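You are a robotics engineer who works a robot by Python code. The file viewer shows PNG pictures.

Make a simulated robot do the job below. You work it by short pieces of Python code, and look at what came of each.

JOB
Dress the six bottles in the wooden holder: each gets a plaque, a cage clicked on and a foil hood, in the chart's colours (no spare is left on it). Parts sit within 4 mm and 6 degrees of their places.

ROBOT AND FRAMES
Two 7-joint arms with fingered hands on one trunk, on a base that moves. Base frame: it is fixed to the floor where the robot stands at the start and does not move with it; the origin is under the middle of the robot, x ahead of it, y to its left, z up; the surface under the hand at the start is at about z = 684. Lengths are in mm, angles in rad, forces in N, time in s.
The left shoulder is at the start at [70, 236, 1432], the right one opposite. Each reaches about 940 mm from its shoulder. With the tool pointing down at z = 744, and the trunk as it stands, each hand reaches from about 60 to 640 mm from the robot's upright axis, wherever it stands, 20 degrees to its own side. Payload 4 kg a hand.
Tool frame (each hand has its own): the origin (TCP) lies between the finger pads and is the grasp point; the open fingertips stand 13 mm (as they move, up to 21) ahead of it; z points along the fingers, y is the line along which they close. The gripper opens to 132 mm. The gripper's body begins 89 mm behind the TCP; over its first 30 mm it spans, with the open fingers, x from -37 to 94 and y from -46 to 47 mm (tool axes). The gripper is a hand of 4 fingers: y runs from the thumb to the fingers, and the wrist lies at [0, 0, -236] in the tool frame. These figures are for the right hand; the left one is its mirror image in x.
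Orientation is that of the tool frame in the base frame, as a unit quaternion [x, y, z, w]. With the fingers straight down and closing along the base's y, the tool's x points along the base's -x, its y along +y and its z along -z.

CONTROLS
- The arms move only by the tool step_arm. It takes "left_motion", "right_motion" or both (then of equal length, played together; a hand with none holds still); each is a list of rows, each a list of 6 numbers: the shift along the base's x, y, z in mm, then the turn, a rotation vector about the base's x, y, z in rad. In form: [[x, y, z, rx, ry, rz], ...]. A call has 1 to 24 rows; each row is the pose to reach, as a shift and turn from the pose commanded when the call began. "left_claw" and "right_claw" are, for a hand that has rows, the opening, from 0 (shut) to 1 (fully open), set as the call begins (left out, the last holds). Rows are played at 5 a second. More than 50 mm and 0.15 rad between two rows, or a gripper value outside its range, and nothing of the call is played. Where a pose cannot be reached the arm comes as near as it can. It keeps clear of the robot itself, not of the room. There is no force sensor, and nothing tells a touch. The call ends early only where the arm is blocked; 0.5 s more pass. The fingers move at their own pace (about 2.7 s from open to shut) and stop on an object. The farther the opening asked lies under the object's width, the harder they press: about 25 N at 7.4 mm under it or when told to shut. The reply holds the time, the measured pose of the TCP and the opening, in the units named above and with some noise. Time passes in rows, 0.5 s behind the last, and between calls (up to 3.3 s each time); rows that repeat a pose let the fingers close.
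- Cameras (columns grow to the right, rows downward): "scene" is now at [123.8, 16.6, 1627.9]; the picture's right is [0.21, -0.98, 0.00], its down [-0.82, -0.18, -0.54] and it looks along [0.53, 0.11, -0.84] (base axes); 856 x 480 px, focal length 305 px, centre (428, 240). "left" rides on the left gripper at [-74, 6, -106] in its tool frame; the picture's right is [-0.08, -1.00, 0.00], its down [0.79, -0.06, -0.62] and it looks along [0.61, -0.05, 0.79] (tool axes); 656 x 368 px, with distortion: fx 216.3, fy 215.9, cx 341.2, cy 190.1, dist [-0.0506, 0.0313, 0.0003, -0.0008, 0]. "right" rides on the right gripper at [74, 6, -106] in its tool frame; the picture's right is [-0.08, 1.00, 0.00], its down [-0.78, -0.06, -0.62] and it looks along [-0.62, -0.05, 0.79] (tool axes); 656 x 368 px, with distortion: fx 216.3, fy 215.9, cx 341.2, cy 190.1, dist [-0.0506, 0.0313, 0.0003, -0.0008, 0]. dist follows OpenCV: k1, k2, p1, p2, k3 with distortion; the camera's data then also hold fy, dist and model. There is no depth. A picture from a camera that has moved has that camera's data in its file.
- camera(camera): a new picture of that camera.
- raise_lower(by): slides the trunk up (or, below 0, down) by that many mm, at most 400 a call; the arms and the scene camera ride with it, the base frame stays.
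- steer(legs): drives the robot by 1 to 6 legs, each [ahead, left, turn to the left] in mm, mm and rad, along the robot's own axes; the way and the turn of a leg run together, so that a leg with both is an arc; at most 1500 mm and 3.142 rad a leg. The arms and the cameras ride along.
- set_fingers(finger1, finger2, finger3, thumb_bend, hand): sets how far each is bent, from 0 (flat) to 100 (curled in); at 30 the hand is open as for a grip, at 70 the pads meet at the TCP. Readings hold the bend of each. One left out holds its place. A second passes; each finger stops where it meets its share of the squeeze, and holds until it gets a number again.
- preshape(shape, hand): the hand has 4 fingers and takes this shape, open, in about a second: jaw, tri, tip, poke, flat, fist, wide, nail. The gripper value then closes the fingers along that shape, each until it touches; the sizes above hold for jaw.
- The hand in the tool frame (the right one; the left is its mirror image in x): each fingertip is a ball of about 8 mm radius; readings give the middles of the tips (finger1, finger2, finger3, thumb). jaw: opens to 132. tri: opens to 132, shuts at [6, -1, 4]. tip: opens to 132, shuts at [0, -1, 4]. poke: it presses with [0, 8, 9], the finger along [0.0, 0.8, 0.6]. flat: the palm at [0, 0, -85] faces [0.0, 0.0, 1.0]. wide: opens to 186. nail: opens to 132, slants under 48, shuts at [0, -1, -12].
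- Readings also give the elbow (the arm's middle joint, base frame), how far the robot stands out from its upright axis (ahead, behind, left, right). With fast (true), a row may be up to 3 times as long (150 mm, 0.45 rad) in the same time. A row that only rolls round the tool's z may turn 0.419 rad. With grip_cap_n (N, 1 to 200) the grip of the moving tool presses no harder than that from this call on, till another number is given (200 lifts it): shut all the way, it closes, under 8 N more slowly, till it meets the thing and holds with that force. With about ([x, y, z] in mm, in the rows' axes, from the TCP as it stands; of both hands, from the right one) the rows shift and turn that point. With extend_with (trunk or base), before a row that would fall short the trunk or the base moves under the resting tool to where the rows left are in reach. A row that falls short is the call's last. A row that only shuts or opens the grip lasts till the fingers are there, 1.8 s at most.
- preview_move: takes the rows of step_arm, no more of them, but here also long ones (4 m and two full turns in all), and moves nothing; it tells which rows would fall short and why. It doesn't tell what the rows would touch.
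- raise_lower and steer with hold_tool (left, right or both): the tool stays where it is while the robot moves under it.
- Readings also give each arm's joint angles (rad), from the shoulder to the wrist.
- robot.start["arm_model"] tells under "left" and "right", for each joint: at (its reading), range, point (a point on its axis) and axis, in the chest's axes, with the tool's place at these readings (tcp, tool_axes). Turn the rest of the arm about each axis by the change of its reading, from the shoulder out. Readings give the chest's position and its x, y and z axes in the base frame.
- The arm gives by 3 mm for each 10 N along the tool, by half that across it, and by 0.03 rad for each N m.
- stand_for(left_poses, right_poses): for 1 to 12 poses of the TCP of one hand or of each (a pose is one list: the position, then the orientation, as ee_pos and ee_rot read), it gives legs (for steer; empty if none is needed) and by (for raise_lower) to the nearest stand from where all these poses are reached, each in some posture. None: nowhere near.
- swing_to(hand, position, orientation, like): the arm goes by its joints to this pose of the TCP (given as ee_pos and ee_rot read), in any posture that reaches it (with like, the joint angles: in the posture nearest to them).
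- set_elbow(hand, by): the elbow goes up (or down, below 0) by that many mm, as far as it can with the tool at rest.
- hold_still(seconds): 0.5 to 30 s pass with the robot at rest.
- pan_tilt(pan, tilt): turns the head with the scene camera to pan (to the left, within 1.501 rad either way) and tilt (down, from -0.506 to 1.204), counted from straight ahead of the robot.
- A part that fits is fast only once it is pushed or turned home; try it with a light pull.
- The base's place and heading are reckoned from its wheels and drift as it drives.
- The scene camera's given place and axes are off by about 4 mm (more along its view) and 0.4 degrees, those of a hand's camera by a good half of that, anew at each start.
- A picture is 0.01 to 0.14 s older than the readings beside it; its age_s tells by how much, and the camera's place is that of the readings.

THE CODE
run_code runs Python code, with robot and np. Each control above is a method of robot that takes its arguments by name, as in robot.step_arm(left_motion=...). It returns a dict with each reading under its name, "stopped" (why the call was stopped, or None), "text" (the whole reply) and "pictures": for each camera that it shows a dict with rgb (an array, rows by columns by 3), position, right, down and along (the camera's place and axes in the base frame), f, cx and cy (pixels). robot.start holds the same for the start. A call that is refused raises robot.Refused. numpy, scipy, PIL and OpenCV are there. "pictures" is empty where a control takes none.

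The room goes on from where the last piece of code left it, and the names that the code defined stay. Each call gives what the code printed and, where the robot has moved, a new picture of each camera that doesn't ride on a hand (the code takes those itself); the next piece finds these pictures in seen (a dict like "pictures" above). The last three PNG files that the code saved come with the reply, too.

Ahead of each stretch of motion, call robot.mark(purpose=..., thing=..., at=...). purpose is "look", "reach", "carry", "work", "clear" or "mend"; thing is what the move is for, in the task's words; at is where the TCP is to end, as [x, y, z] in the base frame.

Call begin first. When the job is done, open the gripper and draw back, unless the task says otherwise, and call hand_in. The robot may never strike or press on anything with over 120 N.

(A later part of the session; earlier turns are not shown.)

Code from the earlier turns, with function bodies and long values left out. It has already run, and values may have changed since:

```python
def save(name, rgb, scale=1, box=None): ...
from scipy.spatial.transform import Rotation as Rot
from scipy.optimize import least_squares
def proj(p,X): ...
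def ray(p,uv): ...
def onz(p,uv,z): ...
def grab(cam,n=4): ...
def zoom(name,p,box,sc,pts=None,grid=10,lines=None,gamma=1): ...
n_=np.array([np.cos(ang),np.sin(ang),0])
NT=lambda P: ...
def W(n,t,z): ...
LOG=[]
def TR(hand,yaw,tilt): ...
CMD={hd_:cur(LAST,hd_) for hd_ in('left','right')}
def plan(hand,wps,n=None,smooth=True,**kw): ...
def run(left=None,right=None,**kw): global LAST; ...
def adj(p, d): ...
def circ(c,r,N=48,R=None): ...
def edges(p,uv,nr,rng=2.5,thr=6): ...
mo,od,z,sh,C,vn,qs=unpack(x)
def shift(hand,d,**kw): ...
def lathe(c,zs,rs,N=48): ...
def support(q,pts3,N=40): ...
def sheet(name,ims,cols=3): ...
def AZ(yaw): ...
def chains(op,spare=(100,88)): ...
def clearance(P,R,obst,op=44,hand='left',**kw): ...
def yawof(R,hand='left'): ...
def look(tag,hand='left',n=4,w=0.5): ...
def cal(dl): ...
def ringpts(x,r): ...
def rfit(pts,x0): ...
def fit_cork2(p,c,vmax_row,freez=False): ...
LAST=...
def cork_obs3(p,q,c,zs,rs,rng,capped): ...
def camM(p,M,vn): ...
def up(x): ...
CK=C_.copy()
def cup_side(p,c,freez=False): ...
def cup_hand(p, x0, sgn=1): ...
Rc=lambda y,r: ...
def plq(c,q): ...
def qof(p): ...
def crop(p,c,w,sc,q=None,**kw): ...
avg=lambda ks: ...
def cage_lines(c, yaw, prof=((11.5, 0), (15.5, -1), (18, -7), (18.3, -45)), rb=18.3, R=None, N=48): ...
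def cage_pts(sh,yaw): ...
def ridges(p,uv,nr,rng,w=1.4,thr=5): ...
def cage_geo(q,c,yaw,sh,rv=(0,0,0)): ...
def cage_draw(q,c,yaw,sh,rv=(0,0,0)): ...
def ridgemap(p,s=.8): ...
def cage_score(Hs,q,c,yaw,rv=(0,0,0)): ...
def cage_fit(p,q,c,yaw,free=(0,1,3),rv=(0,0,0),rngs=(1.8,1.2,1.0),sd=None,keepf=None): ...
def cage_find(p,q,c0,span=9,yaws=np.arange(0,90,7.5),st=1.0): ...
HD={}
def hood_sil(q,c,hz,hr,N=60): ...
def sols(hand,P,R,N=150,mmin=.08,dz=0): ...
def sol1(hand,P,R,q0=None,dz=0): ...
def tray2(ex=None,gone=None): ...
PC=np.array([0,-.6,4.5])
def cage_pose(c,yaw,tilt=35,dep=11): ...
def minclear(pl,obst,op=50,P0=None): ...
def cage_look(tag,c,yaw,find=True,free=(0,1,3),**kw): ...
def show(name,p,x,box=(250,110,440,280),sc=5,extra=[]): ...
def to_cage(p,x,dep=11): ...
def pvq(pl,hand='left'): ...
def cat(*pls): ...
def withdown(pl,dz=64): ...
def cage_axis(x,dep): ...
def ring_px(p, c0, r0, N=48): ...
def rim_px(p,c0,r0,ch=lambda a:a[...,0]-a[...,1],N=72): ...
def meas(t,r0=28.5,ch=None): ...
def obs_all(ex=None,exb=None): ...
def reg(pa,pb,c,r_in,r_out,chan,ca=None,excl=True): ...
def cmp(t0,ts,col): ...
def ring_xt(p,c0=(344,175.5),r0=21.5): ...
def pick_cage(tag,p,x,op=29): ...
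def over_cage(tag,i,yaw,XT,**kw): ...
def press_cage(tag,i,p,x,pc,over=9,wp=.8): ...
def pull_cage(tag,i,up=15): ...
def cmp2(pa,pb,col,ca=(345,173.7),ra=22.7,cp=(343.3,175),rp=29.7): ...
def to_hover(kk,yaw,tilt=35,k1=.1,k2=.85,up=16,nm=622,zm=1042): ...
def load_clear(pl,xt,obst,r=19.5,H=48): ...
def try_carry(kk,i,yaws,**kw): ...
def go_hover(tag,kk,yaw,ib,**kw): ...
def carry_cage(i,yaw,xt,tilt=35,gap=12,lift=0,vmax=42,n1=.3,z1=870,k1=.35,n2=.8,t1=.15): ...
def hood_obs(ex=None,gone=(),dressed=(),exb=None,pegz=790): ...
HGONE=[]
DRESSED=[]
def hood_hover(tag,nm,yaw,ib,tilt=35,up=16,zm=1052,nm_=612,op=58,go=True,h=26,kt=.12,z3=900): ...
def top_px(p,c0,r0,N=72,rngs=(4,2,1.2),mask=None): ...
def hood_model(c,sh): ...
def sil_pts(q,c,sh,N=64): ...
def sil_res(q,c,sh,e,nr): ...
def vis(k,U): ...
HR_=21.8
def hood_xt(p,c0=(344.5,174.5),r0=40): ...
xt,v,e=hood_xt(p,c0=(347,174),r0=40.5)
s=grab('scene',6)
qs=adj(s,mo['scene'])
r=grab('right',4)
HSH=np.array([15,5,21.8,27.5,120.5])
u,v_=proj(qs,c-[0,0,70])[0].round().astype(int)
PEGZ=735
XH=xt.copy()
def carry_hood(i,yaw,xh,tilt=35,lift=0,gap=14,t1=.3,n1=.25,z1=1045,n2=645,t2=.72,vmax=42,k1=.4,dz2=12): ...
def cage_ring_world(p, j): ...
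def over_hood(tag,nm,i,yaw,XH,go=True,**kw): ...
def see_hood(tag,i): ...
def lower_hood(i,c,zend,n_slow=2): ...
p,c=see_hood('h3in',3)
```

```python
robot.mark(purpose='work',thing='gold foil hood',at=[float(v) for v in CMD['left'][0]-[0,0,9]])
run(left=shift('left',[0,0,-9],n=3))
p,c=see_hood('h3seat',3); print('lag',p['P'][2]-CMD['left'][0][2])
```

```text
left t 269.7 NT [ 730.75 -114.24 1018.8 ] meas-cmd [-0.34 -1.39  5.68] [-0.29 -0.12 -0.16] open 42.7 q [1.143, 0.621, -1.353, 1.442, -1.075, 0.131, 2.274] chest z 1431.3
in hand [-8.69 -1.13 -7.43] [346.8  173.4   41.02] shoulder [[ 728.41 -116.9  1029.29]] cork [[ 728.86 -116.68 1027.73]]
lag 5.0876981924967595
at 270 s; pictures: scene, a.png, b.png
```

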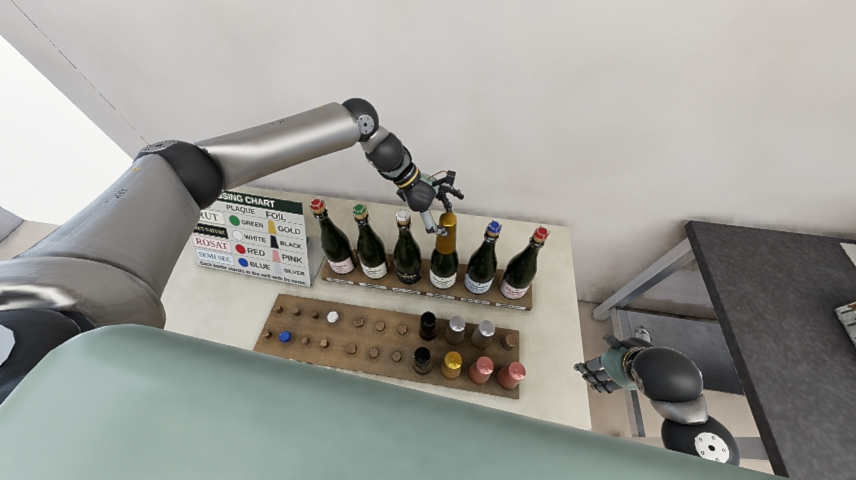

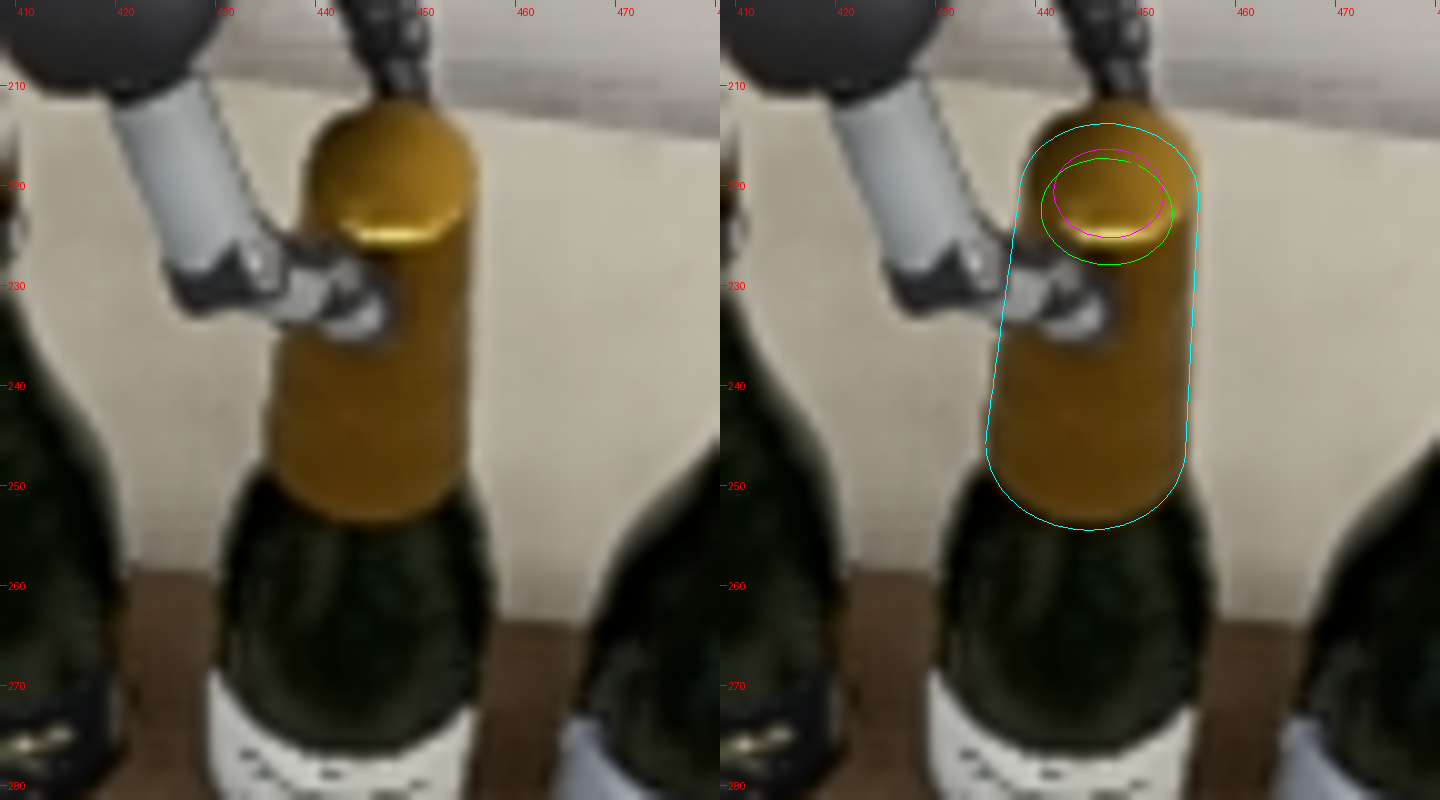

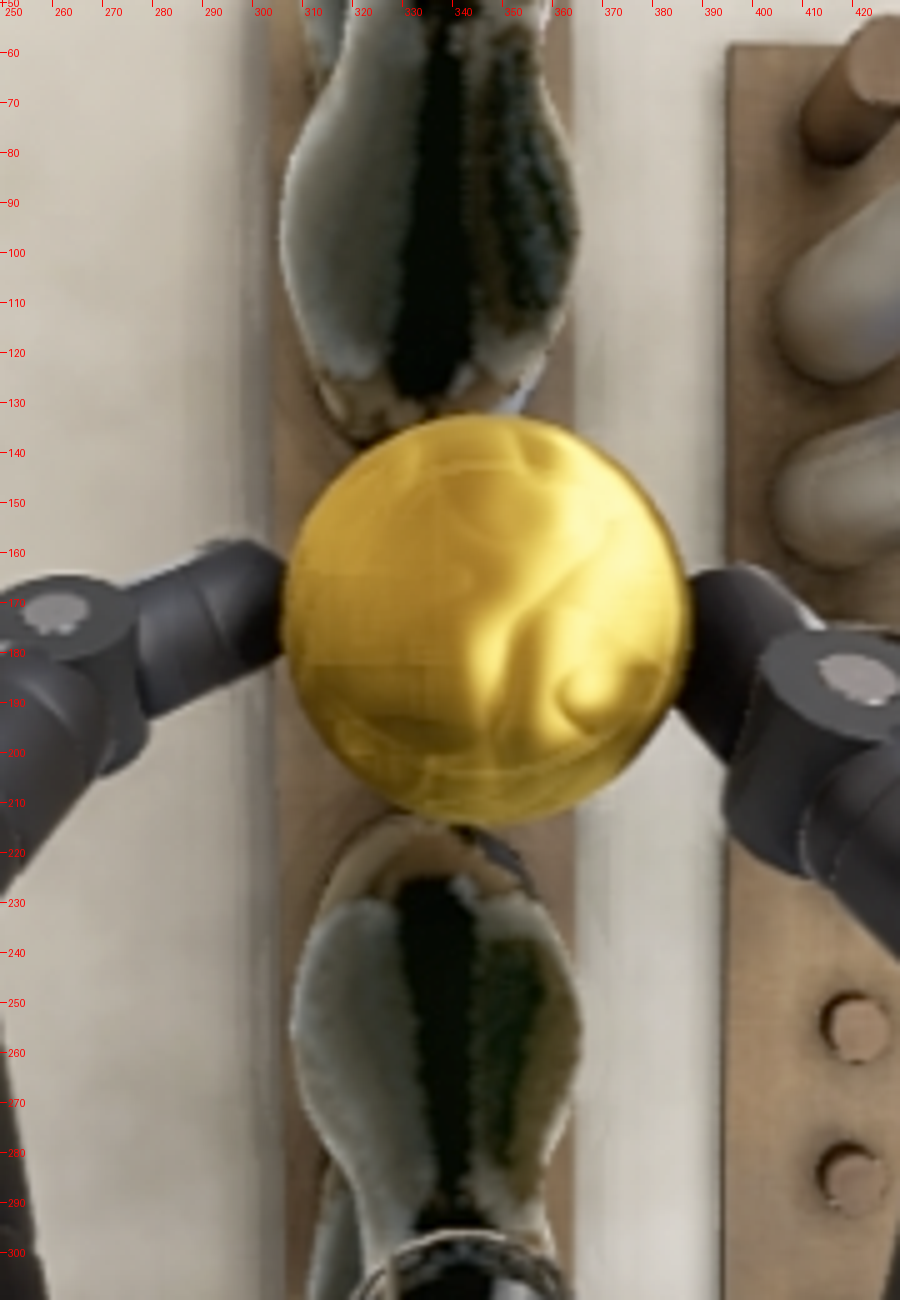

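```python
DRESSED.append(3); HD['pink2']=W(452.5,-334.8,811); HD['silver2']=W(552,-252.5,811); HTOP=811.; HDEP=20
def hood_hover(tag,nm,yaw,ib,tilt=35,up=36,zm=1064,nm_=612,op=58,go=True,h=30,kt=.12,z3=900,k3=.93):
    P0,R0=CMD['left']; y0=yawof(R0); Pg,Rg=cage_pose(np.r_[HD[nm][:2],HTOP],yaw,tilt,HDEP); a=NT(P0)[0]; e=NT(Pg)[0]; f=lambda u,v,k:u+(v-u)*k
    wps=[(P0+[0,0,up],R0),(P0+[0,0,up+20]-n_*30,R0),(W(nm_,f(a[1],e[1],kt),zm),TR('left',f(y0,yaw,.3),tilt)),(W(f(e[0],nm_,.12),f(a[1],e[1],k3),z3),TR('left',f(y0,yaw,.9),tilt)),(Pg+[0,0,h],Rg)]
    pl=plan('left',wps,vmax=46,v0=6,v1=7,acc=10)
    mc=minclear(pl,hood_obs(nm,HGONE,DRESSED,ib,PEGZ),op); k=int(np.argmax(pl[0][:,2]>P0[2]+up-6)); m2=minclear((pl[0][k:],pl[1][k:]),hood_obs(None,HGONE,DRESSED,None,PEGZ),op); cg=clearance(Pg,Rg,hood_obs(nm,HGONE,DRESSED,None,PEGZ),op=op,spare=(100,88,78)); r_=pvq(withdown(pl,h)); print(mc,m2,cg,len(pl[0]),r_,(pl[0][:4]-P0).round(1).tolist())
    if not go or r_!='ok' or mc[0]<9 or m2[0]<4 or cg[0]<4: return None
    robot.mark(purpose='reach',thing=nm.rstrip('FN12')+' foil hood',at=[float(v) for v in Pg])
    if not run(left=pl,left_claw=op/132): return None
    p=look(tag+'hover',n=6); c=np.r_[HD[nm][:2],804.5]; u=proj(p['q'],c)[0]; r0=HR_*216.1/np.linalg.norm(p['q']['position']-c)
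    best=None
    for du in np.arange(-8,8.1,2):
        for dv in np.arange(-8,8.1,2):
            v,e_,n=top_px(p,u+[du,dv],r0,rngs=(1.8,1.2)); sc=n/(e_+.08)-abs(v[2]-r0)*60
            if best is None or sc>best[0]: best=(sc,v,e_,n)
    _,v,e_,n=best; p['hc']=onz(p['q'],v[:2],804.5)[0]; print('hood px',v,e_,n,'expected',u,r0,NT(p['hc']))
    zoom('a.png',p,(230,80,460,290),4,gamma=.75,lines=[v[:2]+circ([0,0,0],v[2])[:,:2]]); return p
p=hood_hover('h5','pink2',-90,3)
```

```text
(np.float64(22.3), 'silver2', np.float64(15.0)) (np.float64(7.3), 'n3', np.float64(2.5)) (np.float64(12.412042028893145), 'silver2') 16 ok [[0.0, 0.0, 7.8], [0.0, 0.0, 25.1], [-9.2, -2.1, 48.1], [-42.1, -12.4, 55.8]]
left t 273.9 NT [ 453.42 -332.62  826.1 ] meas-cmd [ 0.41 -0.31  1.41] [-0.08 -0.06 -0.24] open 58.2 q [0.663, 0.237, -1.677, 1.55, -0.48, -0.517, 2.344] chest z 1432.1
hood px [338.68 174.96  31.9 ] 0.08458283399092181 57 expected [342.26 175.08] 32.00245563857927 [[ 454.93 -334.73  804.5 ]]
at 274 s; pictures: scene, a.png
```

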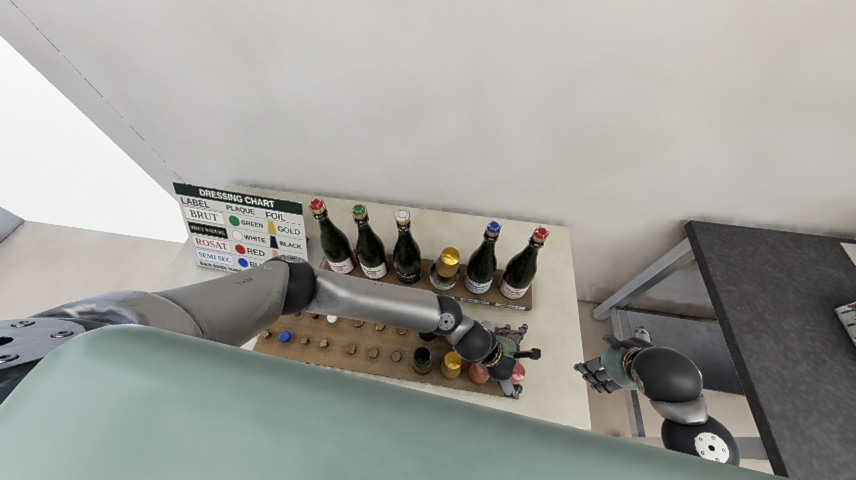

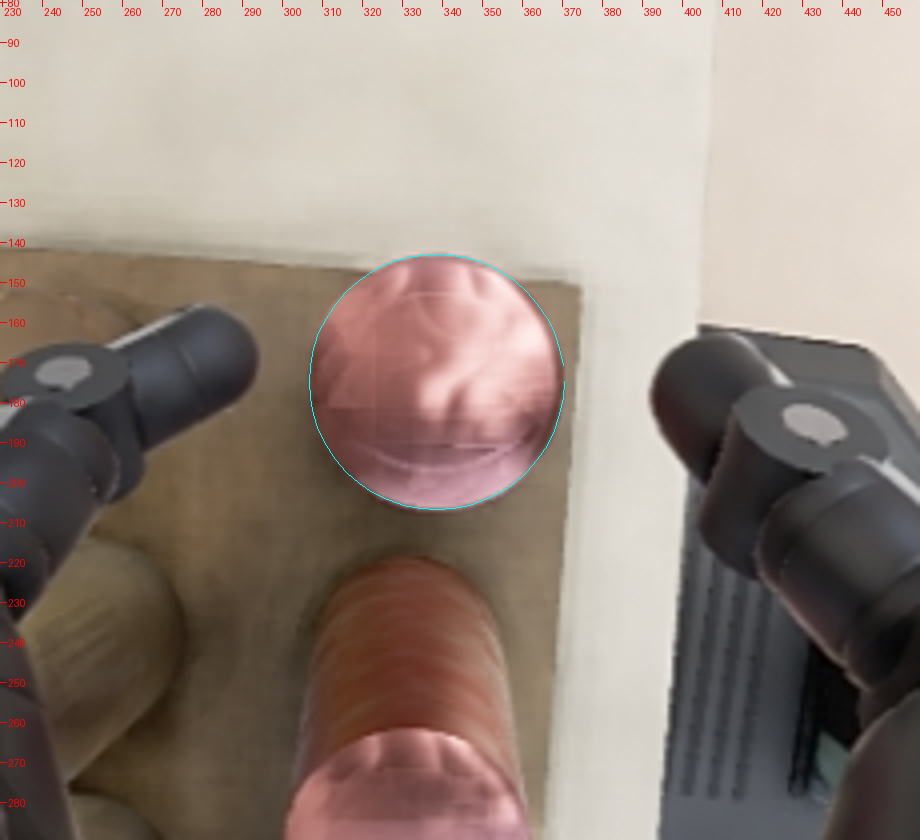

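```python
s=grab('scene',8); qs=adj(s,mo['scene'])
zoom('a.png',s,(390,200,510,320),9,gamma=.8)
r=grab('right',4); save('b.png',r['rgb'],2); l=grab('left',4); save('c.png',l['rgb'],2)
print(LAST['text'][-300:])
```

```text
109, -1.745]
trunk travel left (down, up): [-911.0, 29.0]
robot x, y, heading: [195.4, -95.6, 0.199]
stands out: [419.0, 288.0, 352.0, 402.0]
chest position: [193.8, -96.1, 1432.1]
chest axes: [[0.981, 0.1938, -0.0016], [-0.1938, 0.981, 0.0008], [0.0017, -0.0005, 1.0]]
head pan, tilt: [0.211, 0.997]
at 274 s; pictures: a.png, b.png, c.png
```

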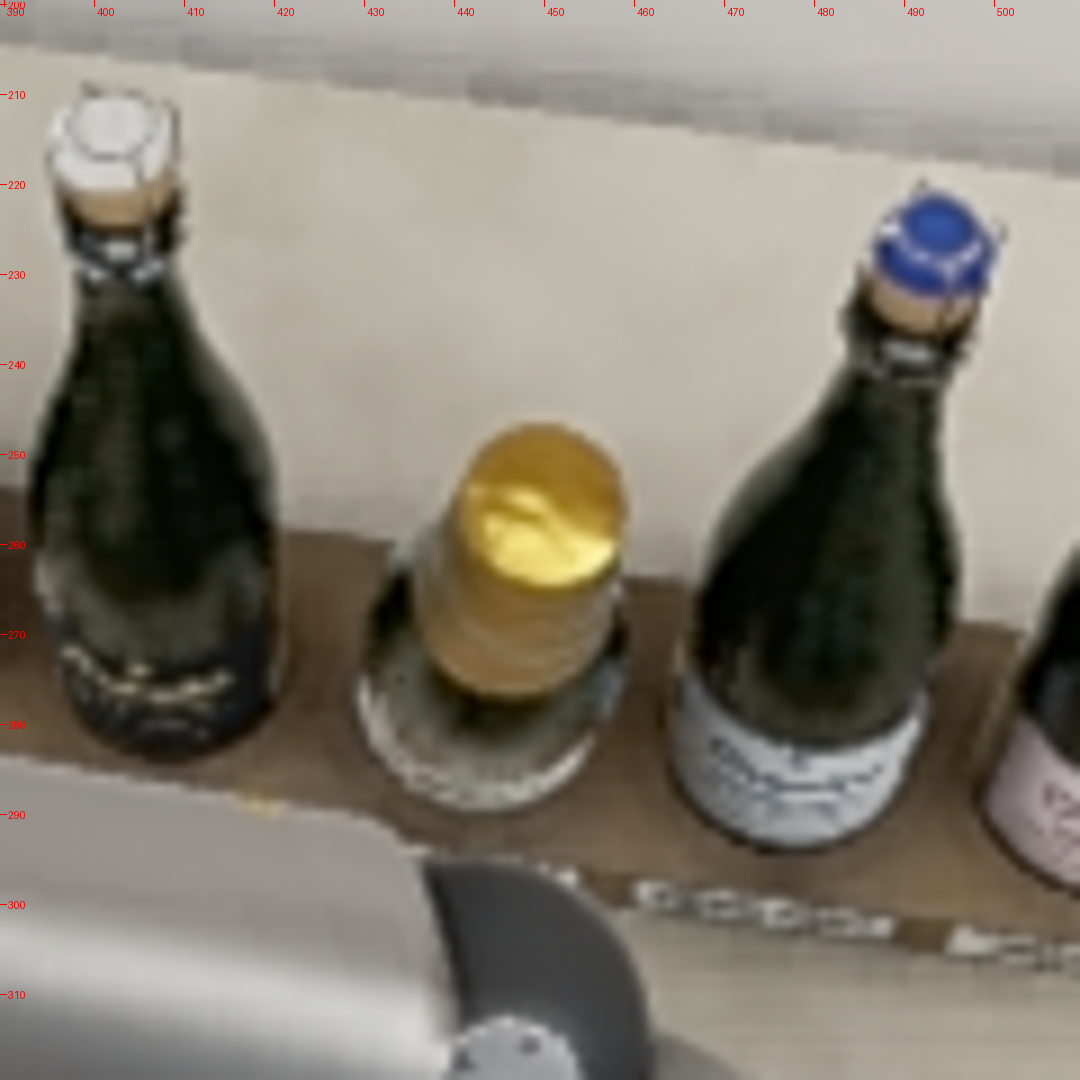

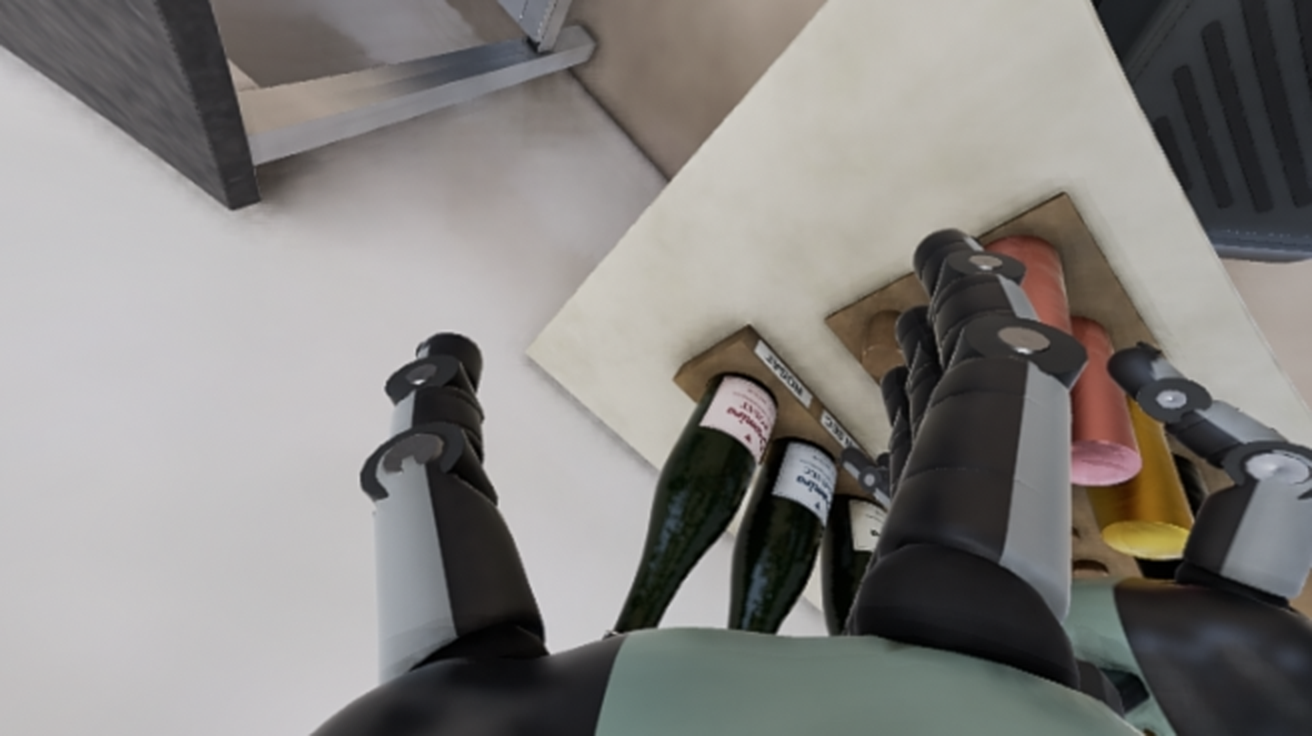

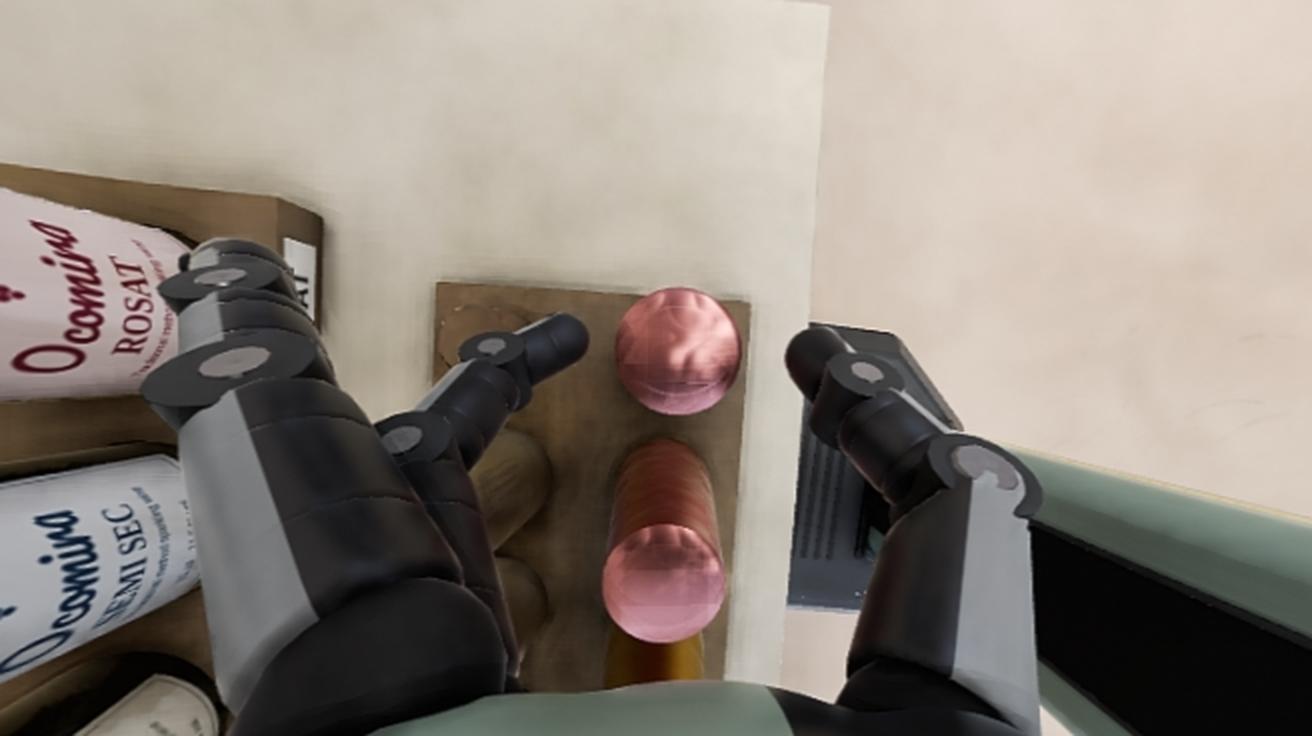

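```python
s0=T_h3=None
for p_ in LOG:
    if p_['tag']=='h3seat': s0=p_['scene']
q0=adj(s0,mo['scene'])
# bottle profile (z, r) from the upright bottles
BZ=np.array([690,700,790,815,840,865,890,915,945,975]); BR=np.array([41,43,43,42,39,34.5,29.5,24.5,19,15.5])
def bottle_pts(base,axis,parts='bh'):
    z=axis/np.linalg.norm(axis); Rm=Rot.align_vectors([z],[[0,0,1]])[0].as_matrix(); out=[]
    if 'b' in parts: out.append(np.concatenate([circ([0,0,zz-690],r,64) for zz,r in zip(BZ,BR)]))
    if 'h' in parts: out.append(np.concatenate([circ([0,0,zz-690],r,64) for zz,r in zip([1040,1037.5,1032,916],[8,15,21.8,27.5])]))
    return [base+o@Rm.T for o in out]
from scipy.spatial import ConvexHull
def hull(q,X): uv=proj(q,X); Hh=uv[ConvexHull(uv).vertices]; return np.r_[Hh,Hh[:1]]
ims=[zoom(None,s0,(420,200,480,300),8,gamma=.8,lines=[hull(q0,X) for X in bottle_pts(np.r_[CK[3][:2],690],np.array([0,0,1.]))])]
for ang in(15,18):
    a=np.radians(ang); ax=-n_*np.sin(a)+np.array([0,0,np.cos(a)])
    base=np.r_[CK[3][:2],690]+n_*1+[0,0,41*np.sin(a)]
    ims.append(zoom(None,s,(420,200,480,300),8,gamma=.8,lines=[hull(qs,X) for X in bottle_pts(base,ax)]))
sheet('a.png',ims,3)
pl_=LOG[-1]; zoom('b.png',pl_,(0,220,180,368),6,gamma=.7)
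```

```text
at 274 s; pictures: a.png, b.png
```

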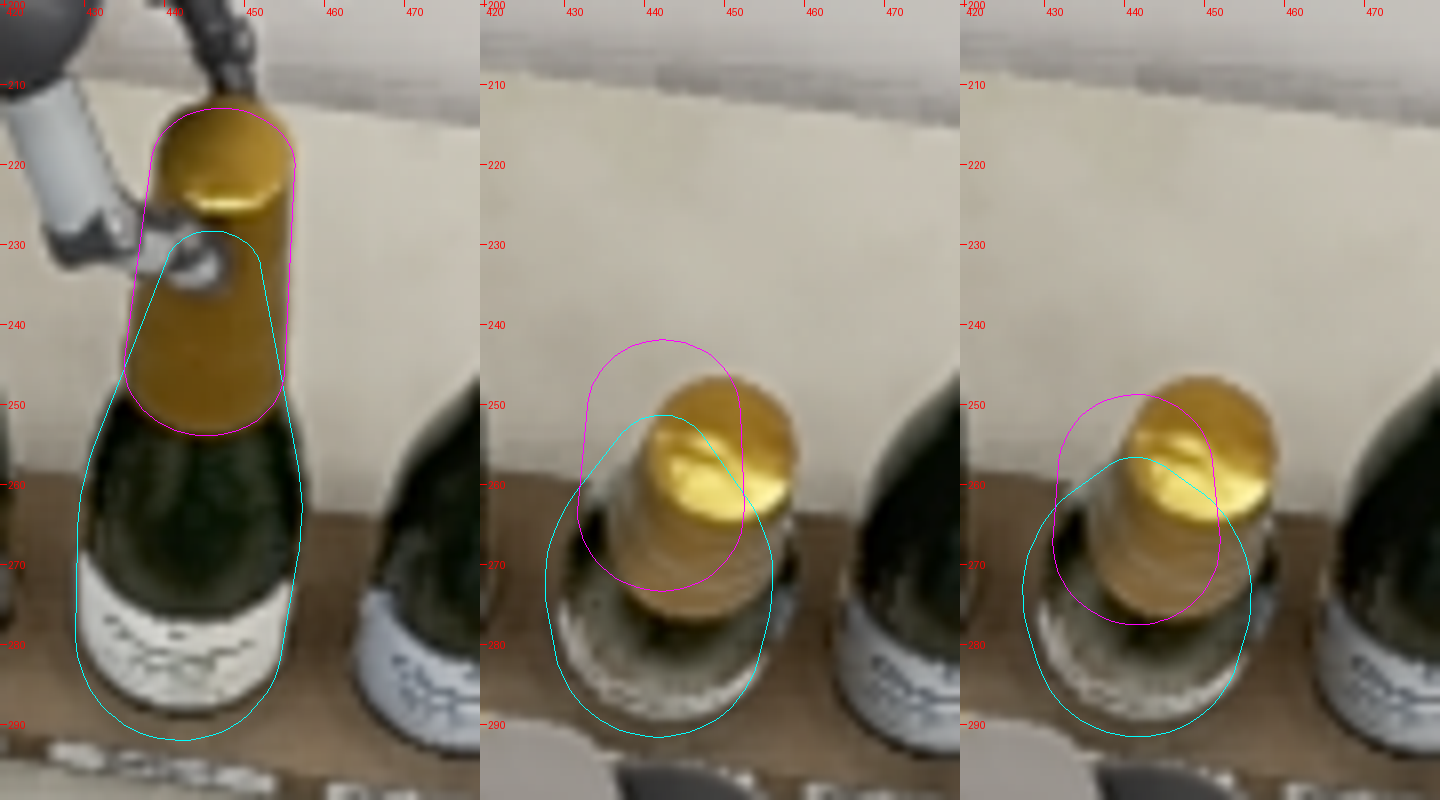

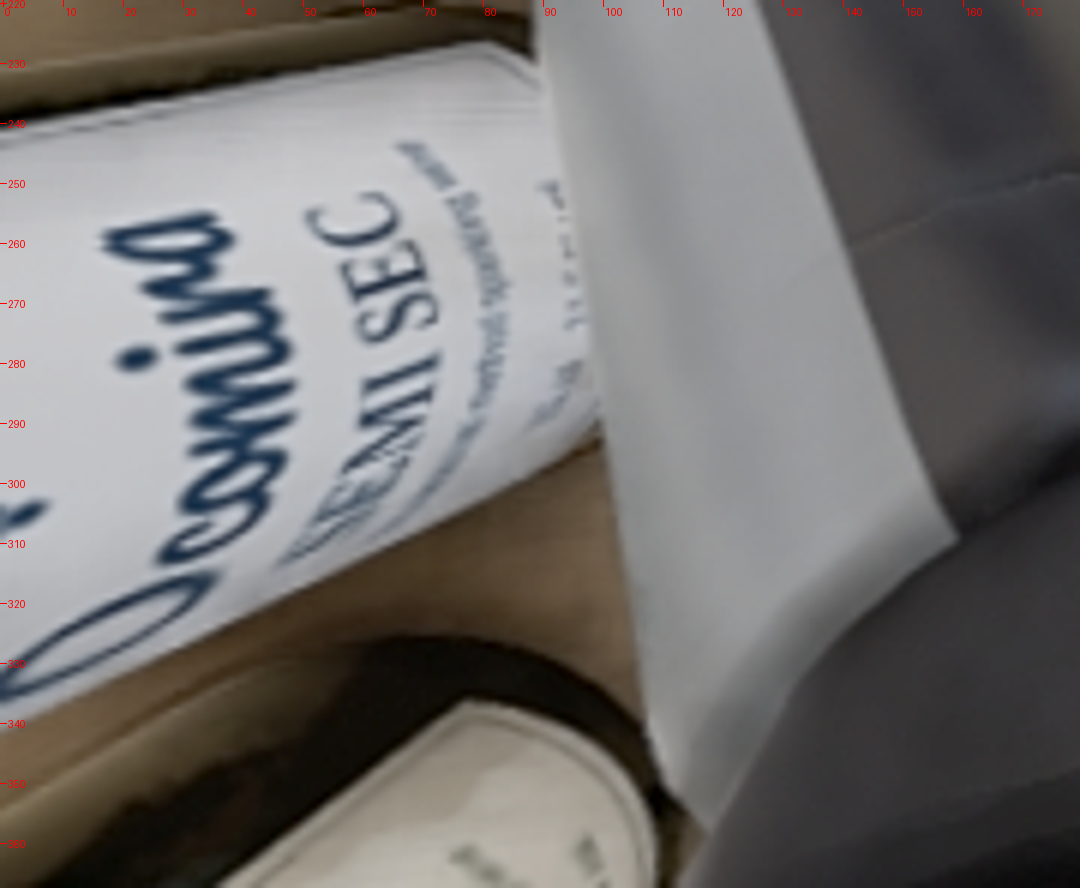

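```python
def tilt_model(v):
    ang,az=np.radians(v[0]),v[1]; dirn=AZ(az)   # lean direction
    Rt=Rot.from_rotvec(np.cross([0,0,1],dirn)*ang); piv=np.r_[CK[3][:2],690]+dirn*40
    T=lambda X:Rt.apply(X-piv)+piv-dirn*v[2]
    return T,Rt
HP=np.concatenate([circ(np.r_[CK[3][:2],zz],r,64) for zz,r in zip([1041,1038.5,1033,916],[8,15,21.8,27.5])])
BP=np.concatenate([circ(np.r_[CK[3][:2],zz],r,64) for zz,r in zip([715,790,815,840],[43,43,42,39])])
v=np.array([17.8,190.,4.])
for g in(2.5,1.5,1.2):
    T,_=tilt_model(v); ob=[]
    for X in(HP,BP):
        U,nr=support(qs,T(X),40); e,ok=edges(s,U,nr,g,thr=10)
        if X is BP: ok&=nr[:,1]>-.2
        ob.append((X,e[ok],nr[ok]))
    f=lambda v:np.r_[np.concatenate([((proj(qs,tilt_model(v)[0](X))@nr.T).max(0)-np.sum(e*nr,1))/.35 for X,e,nr in ob]),(v[2]-4)/2]
    s_=least_squares(f,v,loss='cauchy'); v=s_.x
TV=v.copy(); T,Rt=tilt_model(TV); print(TV,'top',NT(T(np.r_[CK[3][:2],1031])))
zoom('a.png',s,(420,235,480,300),12,gamma=.8,lines=[hull(qs,T(HP)),hull(qs,T(BP))])
YF=TV[1]-180-90-4; Pu,Ru=cage_pose(np.r_[CK[3][:2],1037],YF,35,HDEP+2); Pt=T(Pu); Rtl=Rt.as_matrix()@Ru; ax3=Rt.apply([0,0,1.])
P0,R0=CMD['left']; print(YF,NT(Pt))
mid=Rot.from_matrix([R0,Rtl]).mean([.6,.4]).as_matrix()
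for wps in ([(P0+[0,0,60],R0),(W(475,-305,1010),TR('left',-95,38)),(W(535,-225,1105),mid),(Pt+ax3*72,Rtl),(Pt+ax3*50,Rtl)],):
    pl=plan('left',wps,vmax=40,v0=10,v1=6,acc=9); print(len(pl[0]),pvq(cat(pl,(np.array([Pt+ax3*25,Pt,(Pt+Pu)/2,Pu]),np.array([Rtl,Rtl,Rot.from_matrix([Ru,Rtl]).mean().as_matrix(),Ru])))))
def bottle_clear(pl,T,op=60):
    pts,rs=chains(op,spare=(100,88)); zz=np.arange(720,1022,6.); A=T(np.c_[np.tile(CK[3][:2],(len(zz),1)),zz]); rr=np.where(zz>914,np.interp(zz,[916,1033],[27.5,22]),np.interp(zz,BZ,BR))
    extra=np.array([[0,0,-z] for z in range(130,300,20)],float); pts=np.r_[pts,extra]; rs=np.r_[rs,np.full(len(extra),50)]
    return [int((np.linalg.norm((P+pts@R.T)[:,None]-A[None],axis=2)-rs[:,None]-rr[None]).min()) for P,R in zip(*pl)]
print(bottle_clear(pl,T), minclear(pl,hood_obs(None,HGONE,[],3,PEGZ),60))
```

```text
[ 17.81 190.38   8.29] top [[ 632.52 -134.33 1026.89]]
-83.61798373061342 [[ 636.5  -131.03 1015.4 ]]
16 row 10 (row 10: joint 5, 7 at its end (1 is at the shoulder); short by 10.0 mm and 0.017 rad; another posture of the arm reaches the last pose; with e
[119, 122, 128, 132, 132, 131, 120, 107, 96, 86, 70, 64, 53, 46, 33, 27] (np.float64(15.3), 'pink2', np.float64(0.0))
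at 274 s; pictures: scene, a.png
```

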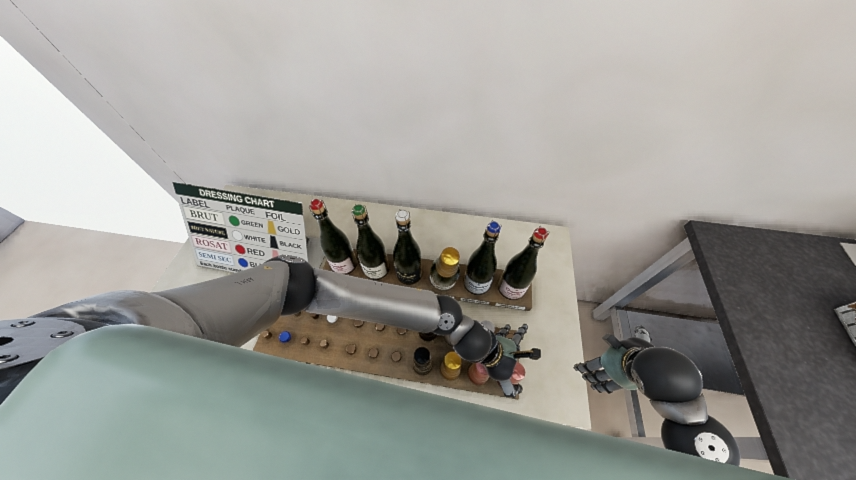

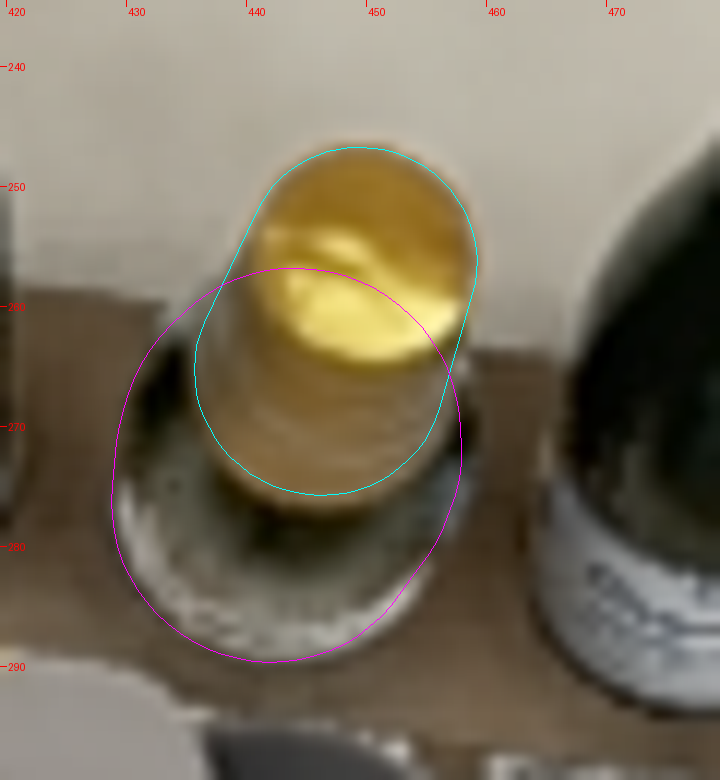

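```python
def fixpath(y1,t1,y2,t2,n2=545,tt=-215,z2=1095):
    R2=Rot.from_rotvec(Rt.as_rotvec()*.45).as_matrix()@TR('left',y2,t2)
    wps=[(P0+[0,0,60],R0),(W(480,-300,1000),TR('left',y1,t1)),(W(n2,tt,z2),R2),(Pt+ax3*70,Rtl),(Pt+ax3*50,Rtl)]
    return plan('left',wps,vmax=40,v0=10,v1=6,acc=9)
tail=(np.array([Pt+ax3*25,Pt,(Pt+Pu)/2,Pu]),np.array([Rtl,Rtl,Rot.from_matrix([Ru,Rtl]).mean().as_matrix(),Ru]))
for a in((-100,40,-98,40),(-98,44,-92,44),(-104,38,-100,36)):
    pl=fixpath(*a); print(a,len(pl[0]),pvq(cat(pl,tail)),bottle_clear(pl,T))
```

```text
(-100, 40, -98, 40) 16 ok [119, 122, 127, 128, 123, 115, 111, 101, 92, 84, 67, 60, 48, 44, 32, 27]
(-98, 44, -92, 44) 16 ok [119, 122, 127, 127, 121, 112, 107, 96, 86, 78, 63, 58, 48, 44, 32, 27]
(-104, 38, -100, 36) 16 ok [119, 122, 127, 127, 122, 115, 112, 105, 97, 87, 69, 60, 48, 44, 32, 27]
at 274 s; pictures: scene
```

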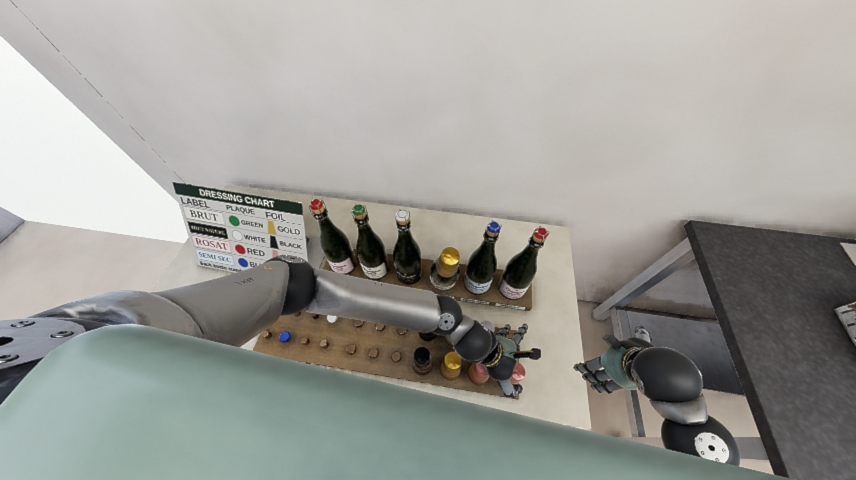

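```python
pl=fixpath(-100,40,-98,40)
robot.mark(purpose='mend',thing='tilted bottle',at=[float(v) for v in Pt])
run(left=pl,left_claw=64/132)
def find_hood(p,c,span=12):
    u=proj(p['q'],c)[0]; r0=HR_*216.1/np.linalg.norm(p['q']['position']-c); best=None
    for du in np.arange(-span,span+.1,2):
        for dv in np.arange(-span,span+.1,2):
            v,e_,n=top_px(p,u+[du,dv],r0,rngs=(1.8,1.2)); sc=n/(e_+.08)-abs(v[2]-r0)*40
            if best is None or sc>best[0]: best=(sc,v,e_,n)
    _,v,e_,n=best; X=p['q']['position']+ray(p['q'],v[:2])[0]*HR_*216.1/v[2]; print('hood px',v,e_,n,'expected',u,r0,NT(X),NT(c)); return X,v
p=look('fixhover',n=8,w=.3); X,v=find_hood(p,T(np.r_[CK[3][:2],1030.5]))
zoom('a.png',p,(230,80,460,290),5,gamma=.75,lines=[v[:2]+circ([0,0,0],v[2])[:,:2],hull(p['q'],T(BP)),hull(p['q'],T(HP))])
```

```text
left t 278.2 NT [ 621.28 -134.45 1064.2 ] meas-cmd [ 0.   -0.68  1.2 ] [ 0.35  0.13 -0.01] open 63.5 q [0.993, 0.831, -1.319, 2.211, -0.925, -0.553, 2.635] chest z 1430.3
hood px [344.01 174.83  28.36] 0.07658384010817444 69 expected [340.34 174.9 ] 28.59799197278537 [[ 630.36 -134.77 1024.37]] [[ 632.67 -134.3  1026.41]]
at 278 s; pictures: scene, a.png
```

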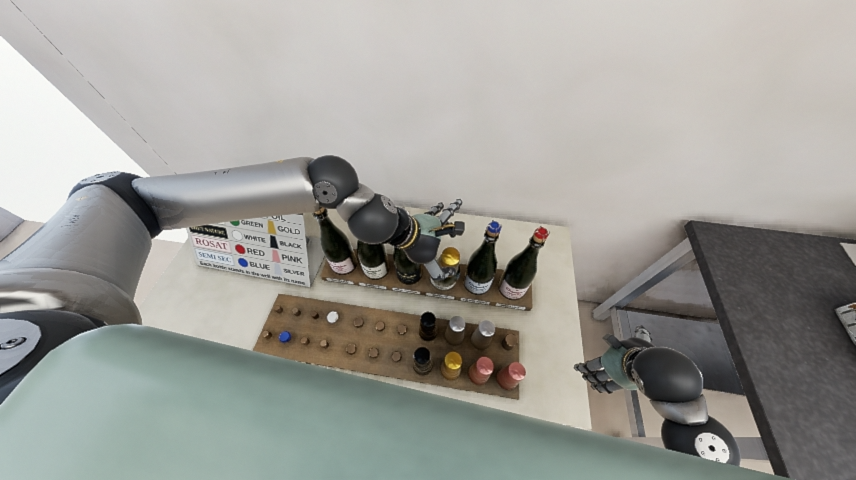

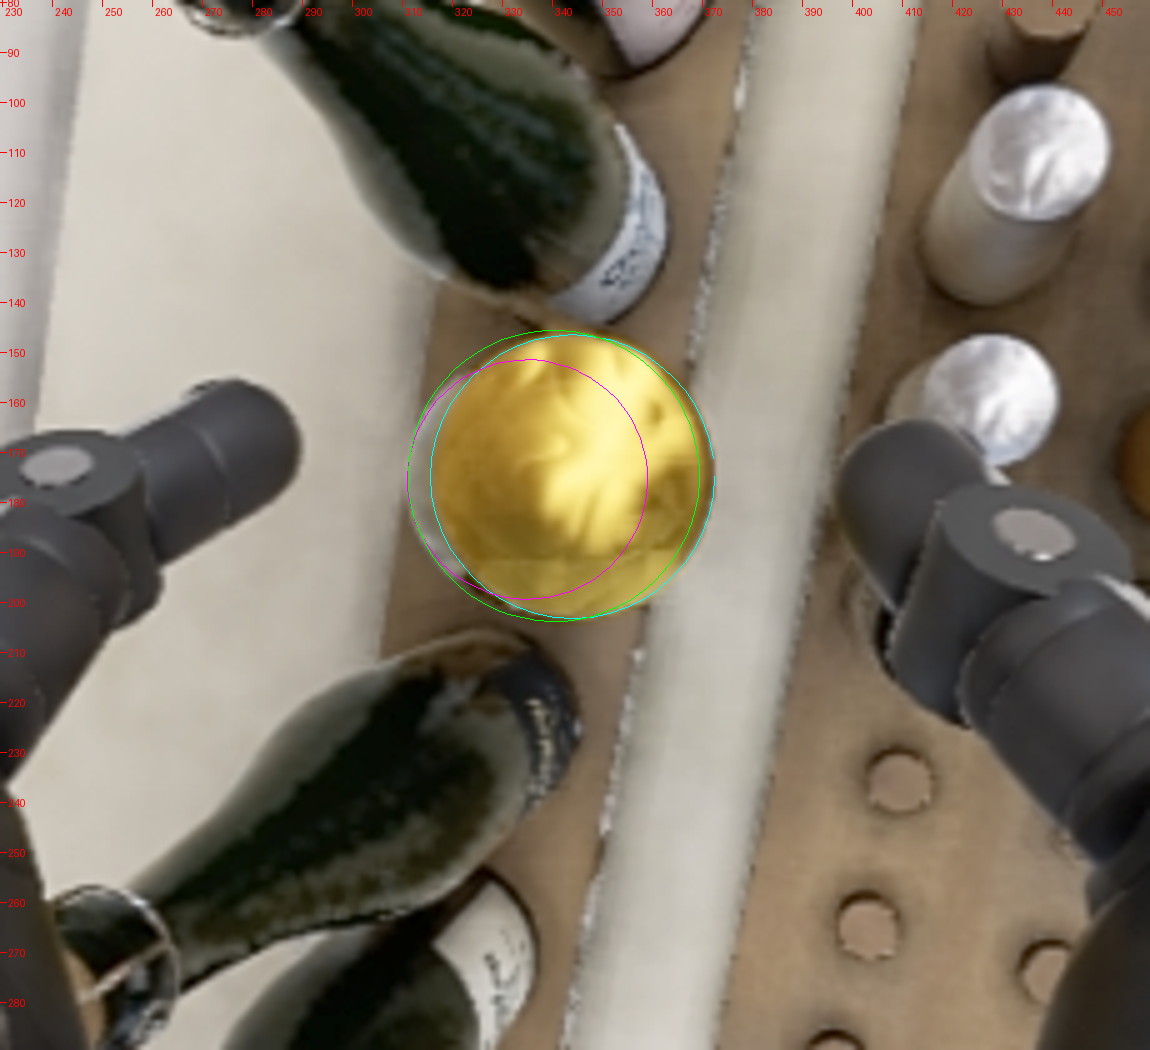

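```python
d=X-ax3*16-(p['P']+p['R']@PC); print(NT(d)); P0,R0=CMD['left']; lat=d-ax3*(d@ax3)
run(left=plan('left',[(P0+lat+ax3*(d@ax3)*.3,R0),(P0+d,R0)],vmax=15,v0=8,v1=5,acc=5))
p=look('fixdown',n=8,w=.3); xt,v,e=hood_xt(p,c0=(345,174.5),r0=41); X=p['P']+p['R']@xt; print(xt,v,e,NT(X),p['R'].T@(X-ax3*16-(p['P']+p['R']@PC)))
zoom('a.png',p,(230,80,460,290),4,gamma=.75,lines=[v[:2]+circ([0,0,0],v[2])[:,:2]])
```

```text
[[ 13.79   2.71 -50.64]]
left t 279.9 NT [ 632.46 -130.71 1012.  ] meas-cmd [-2.78 -0.34 -0.36] [ 0.35  0.13 -0.01] open 63.5 q [0.902, 0.827, -1.365, 2.094, -0.763, -0.552, 2.438] chest z 1429.8
[-9.73  2.27 -9.34] [340.56 173.36  41.88] 0.11903790868697328 [[ 631.5  -134.76 1025.94]] [-0.61  2.88 -0.69]
at 280 s; pictures: scene, a.png
```

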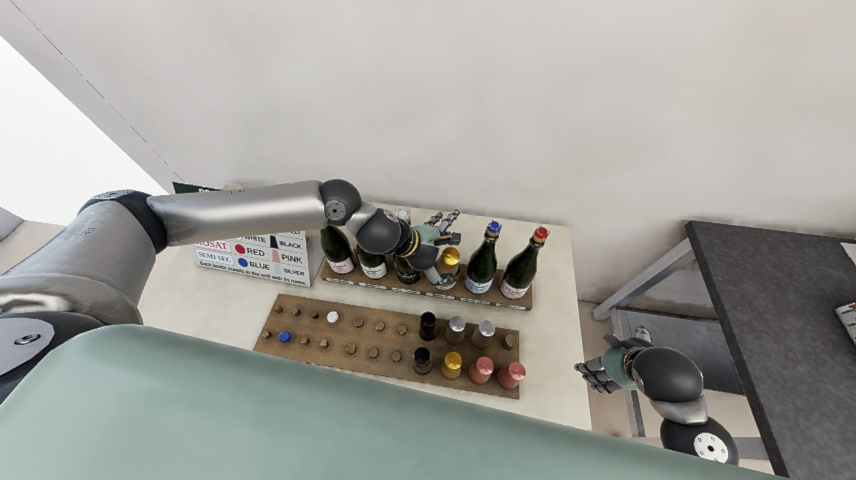

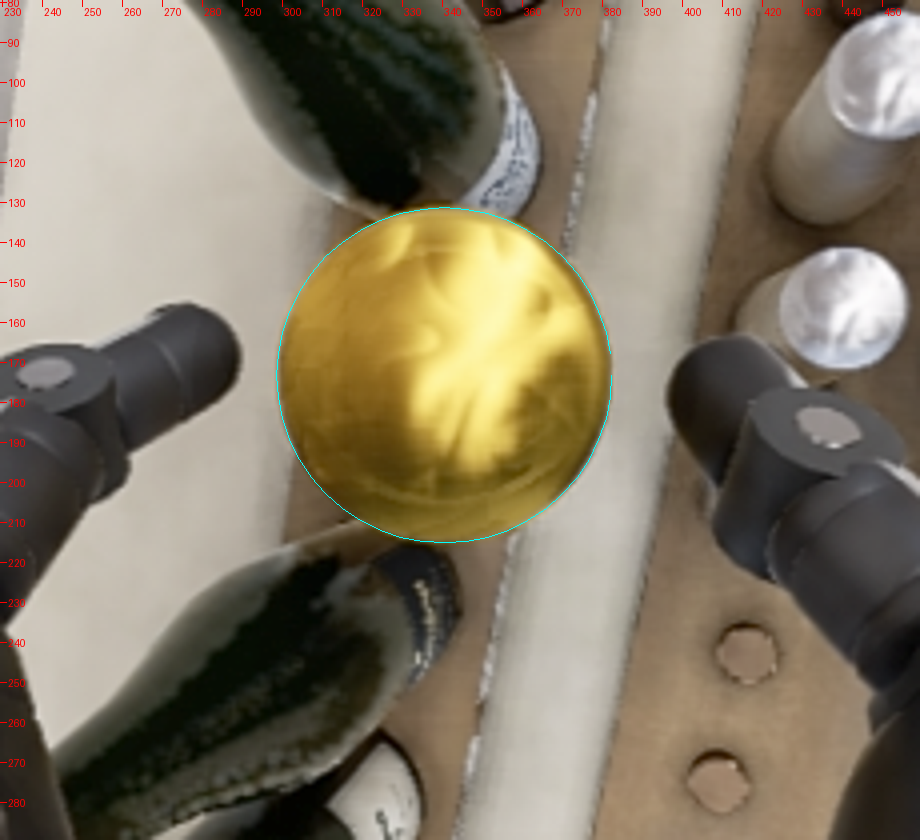

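```python
P0,R0=CMD['left']; d=R0[:,1]*4.2
run(left=(np.array([P0+d*.7,P0+d,P0+d,P0+d]),np.array([R0]*4)),left_claw=39.5/132,grip_cap_n=200)
p=look('fixgrip',n=6,w=.3); xt,v,e=hood_xt(p,c0=(345.5,173.5),r0=41.8); X=p['P']+p['R']@xt; print(xt,v,e,NT(X),'lag',NT(p['P']-CMD['left'][0]))
Pf0,Rf0=CMD['left']; Sh=np.r_[CK[3][:2],1030.5]; off=X-T(Sh); lever=Pf0-X; xfix=xt.copy()
def arc(f):
    Tf,Rf=tilt_model([TV[0]*f,TV[1],TV[2]*f]); dR=(Rf*Rt.inv()).as_matrix()
    return Tf(Sh)+off*f-[0,0,1.0*(1-f)]+dR@lever,dR@Rf0
fs=[.97,.92,.85,.78,.71,.66]
ok=LAST['left_opening']>40.5
if ok:
    run(left=(np.array([arc(f)[0] for f in fs]),np.array([arc(f)[1] for f in fs])))
    p=look('fixmid',n=6,w=0); xt,v,e=hood_xt(p,c0=(345.5,173.5),r0=41.8); print(xt,v,e,NT(p['P']+p['R']@xt),'lag',NT(p['P']-CMD['left'][0]))
zoom('a.png',p,(230,80,460,290),4,gamma=.75,lines=[v[:2]+circ([0,0,0],v[2])[:,:2]])
```

```text
left t 281.2 NT [ 638.31 -131.28 1014.  ] meas-cmd [-0.73 -0.85  0.36] [ 0.35  0.13 -0.01] open 43.2 q [0.909, 0.822, -1.36, 2.082, -0.77, -0.543, 2.44] chest z 1429.8
[-12.58  -0.53 -14.61] [346.65 174.93  44.16] 0.3531803951231538 [[ 631.4  -134.36 1031.98]] lag [[-1.79 -0.62  0.28]]
left t 282.9 NT [ 668.62 -127.4  1017.9 ] meas-cmd [-0.95 -2.7   2.17] [-0.1  -0.08  0.02] open 42.7 q [0.962, 0.791, -1.314, 1.944, -0.864, -0.356, 2.487] chest z 1429.9
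[-11.76   1.15 -12.63] [343.08 173.84  43.35] 0.21319433911478924 [[ 666.18 -129.7  1035.37]] lag [[-1.97 -1.82  2.71]]
at 283 s; pictures: scene, a.png
```

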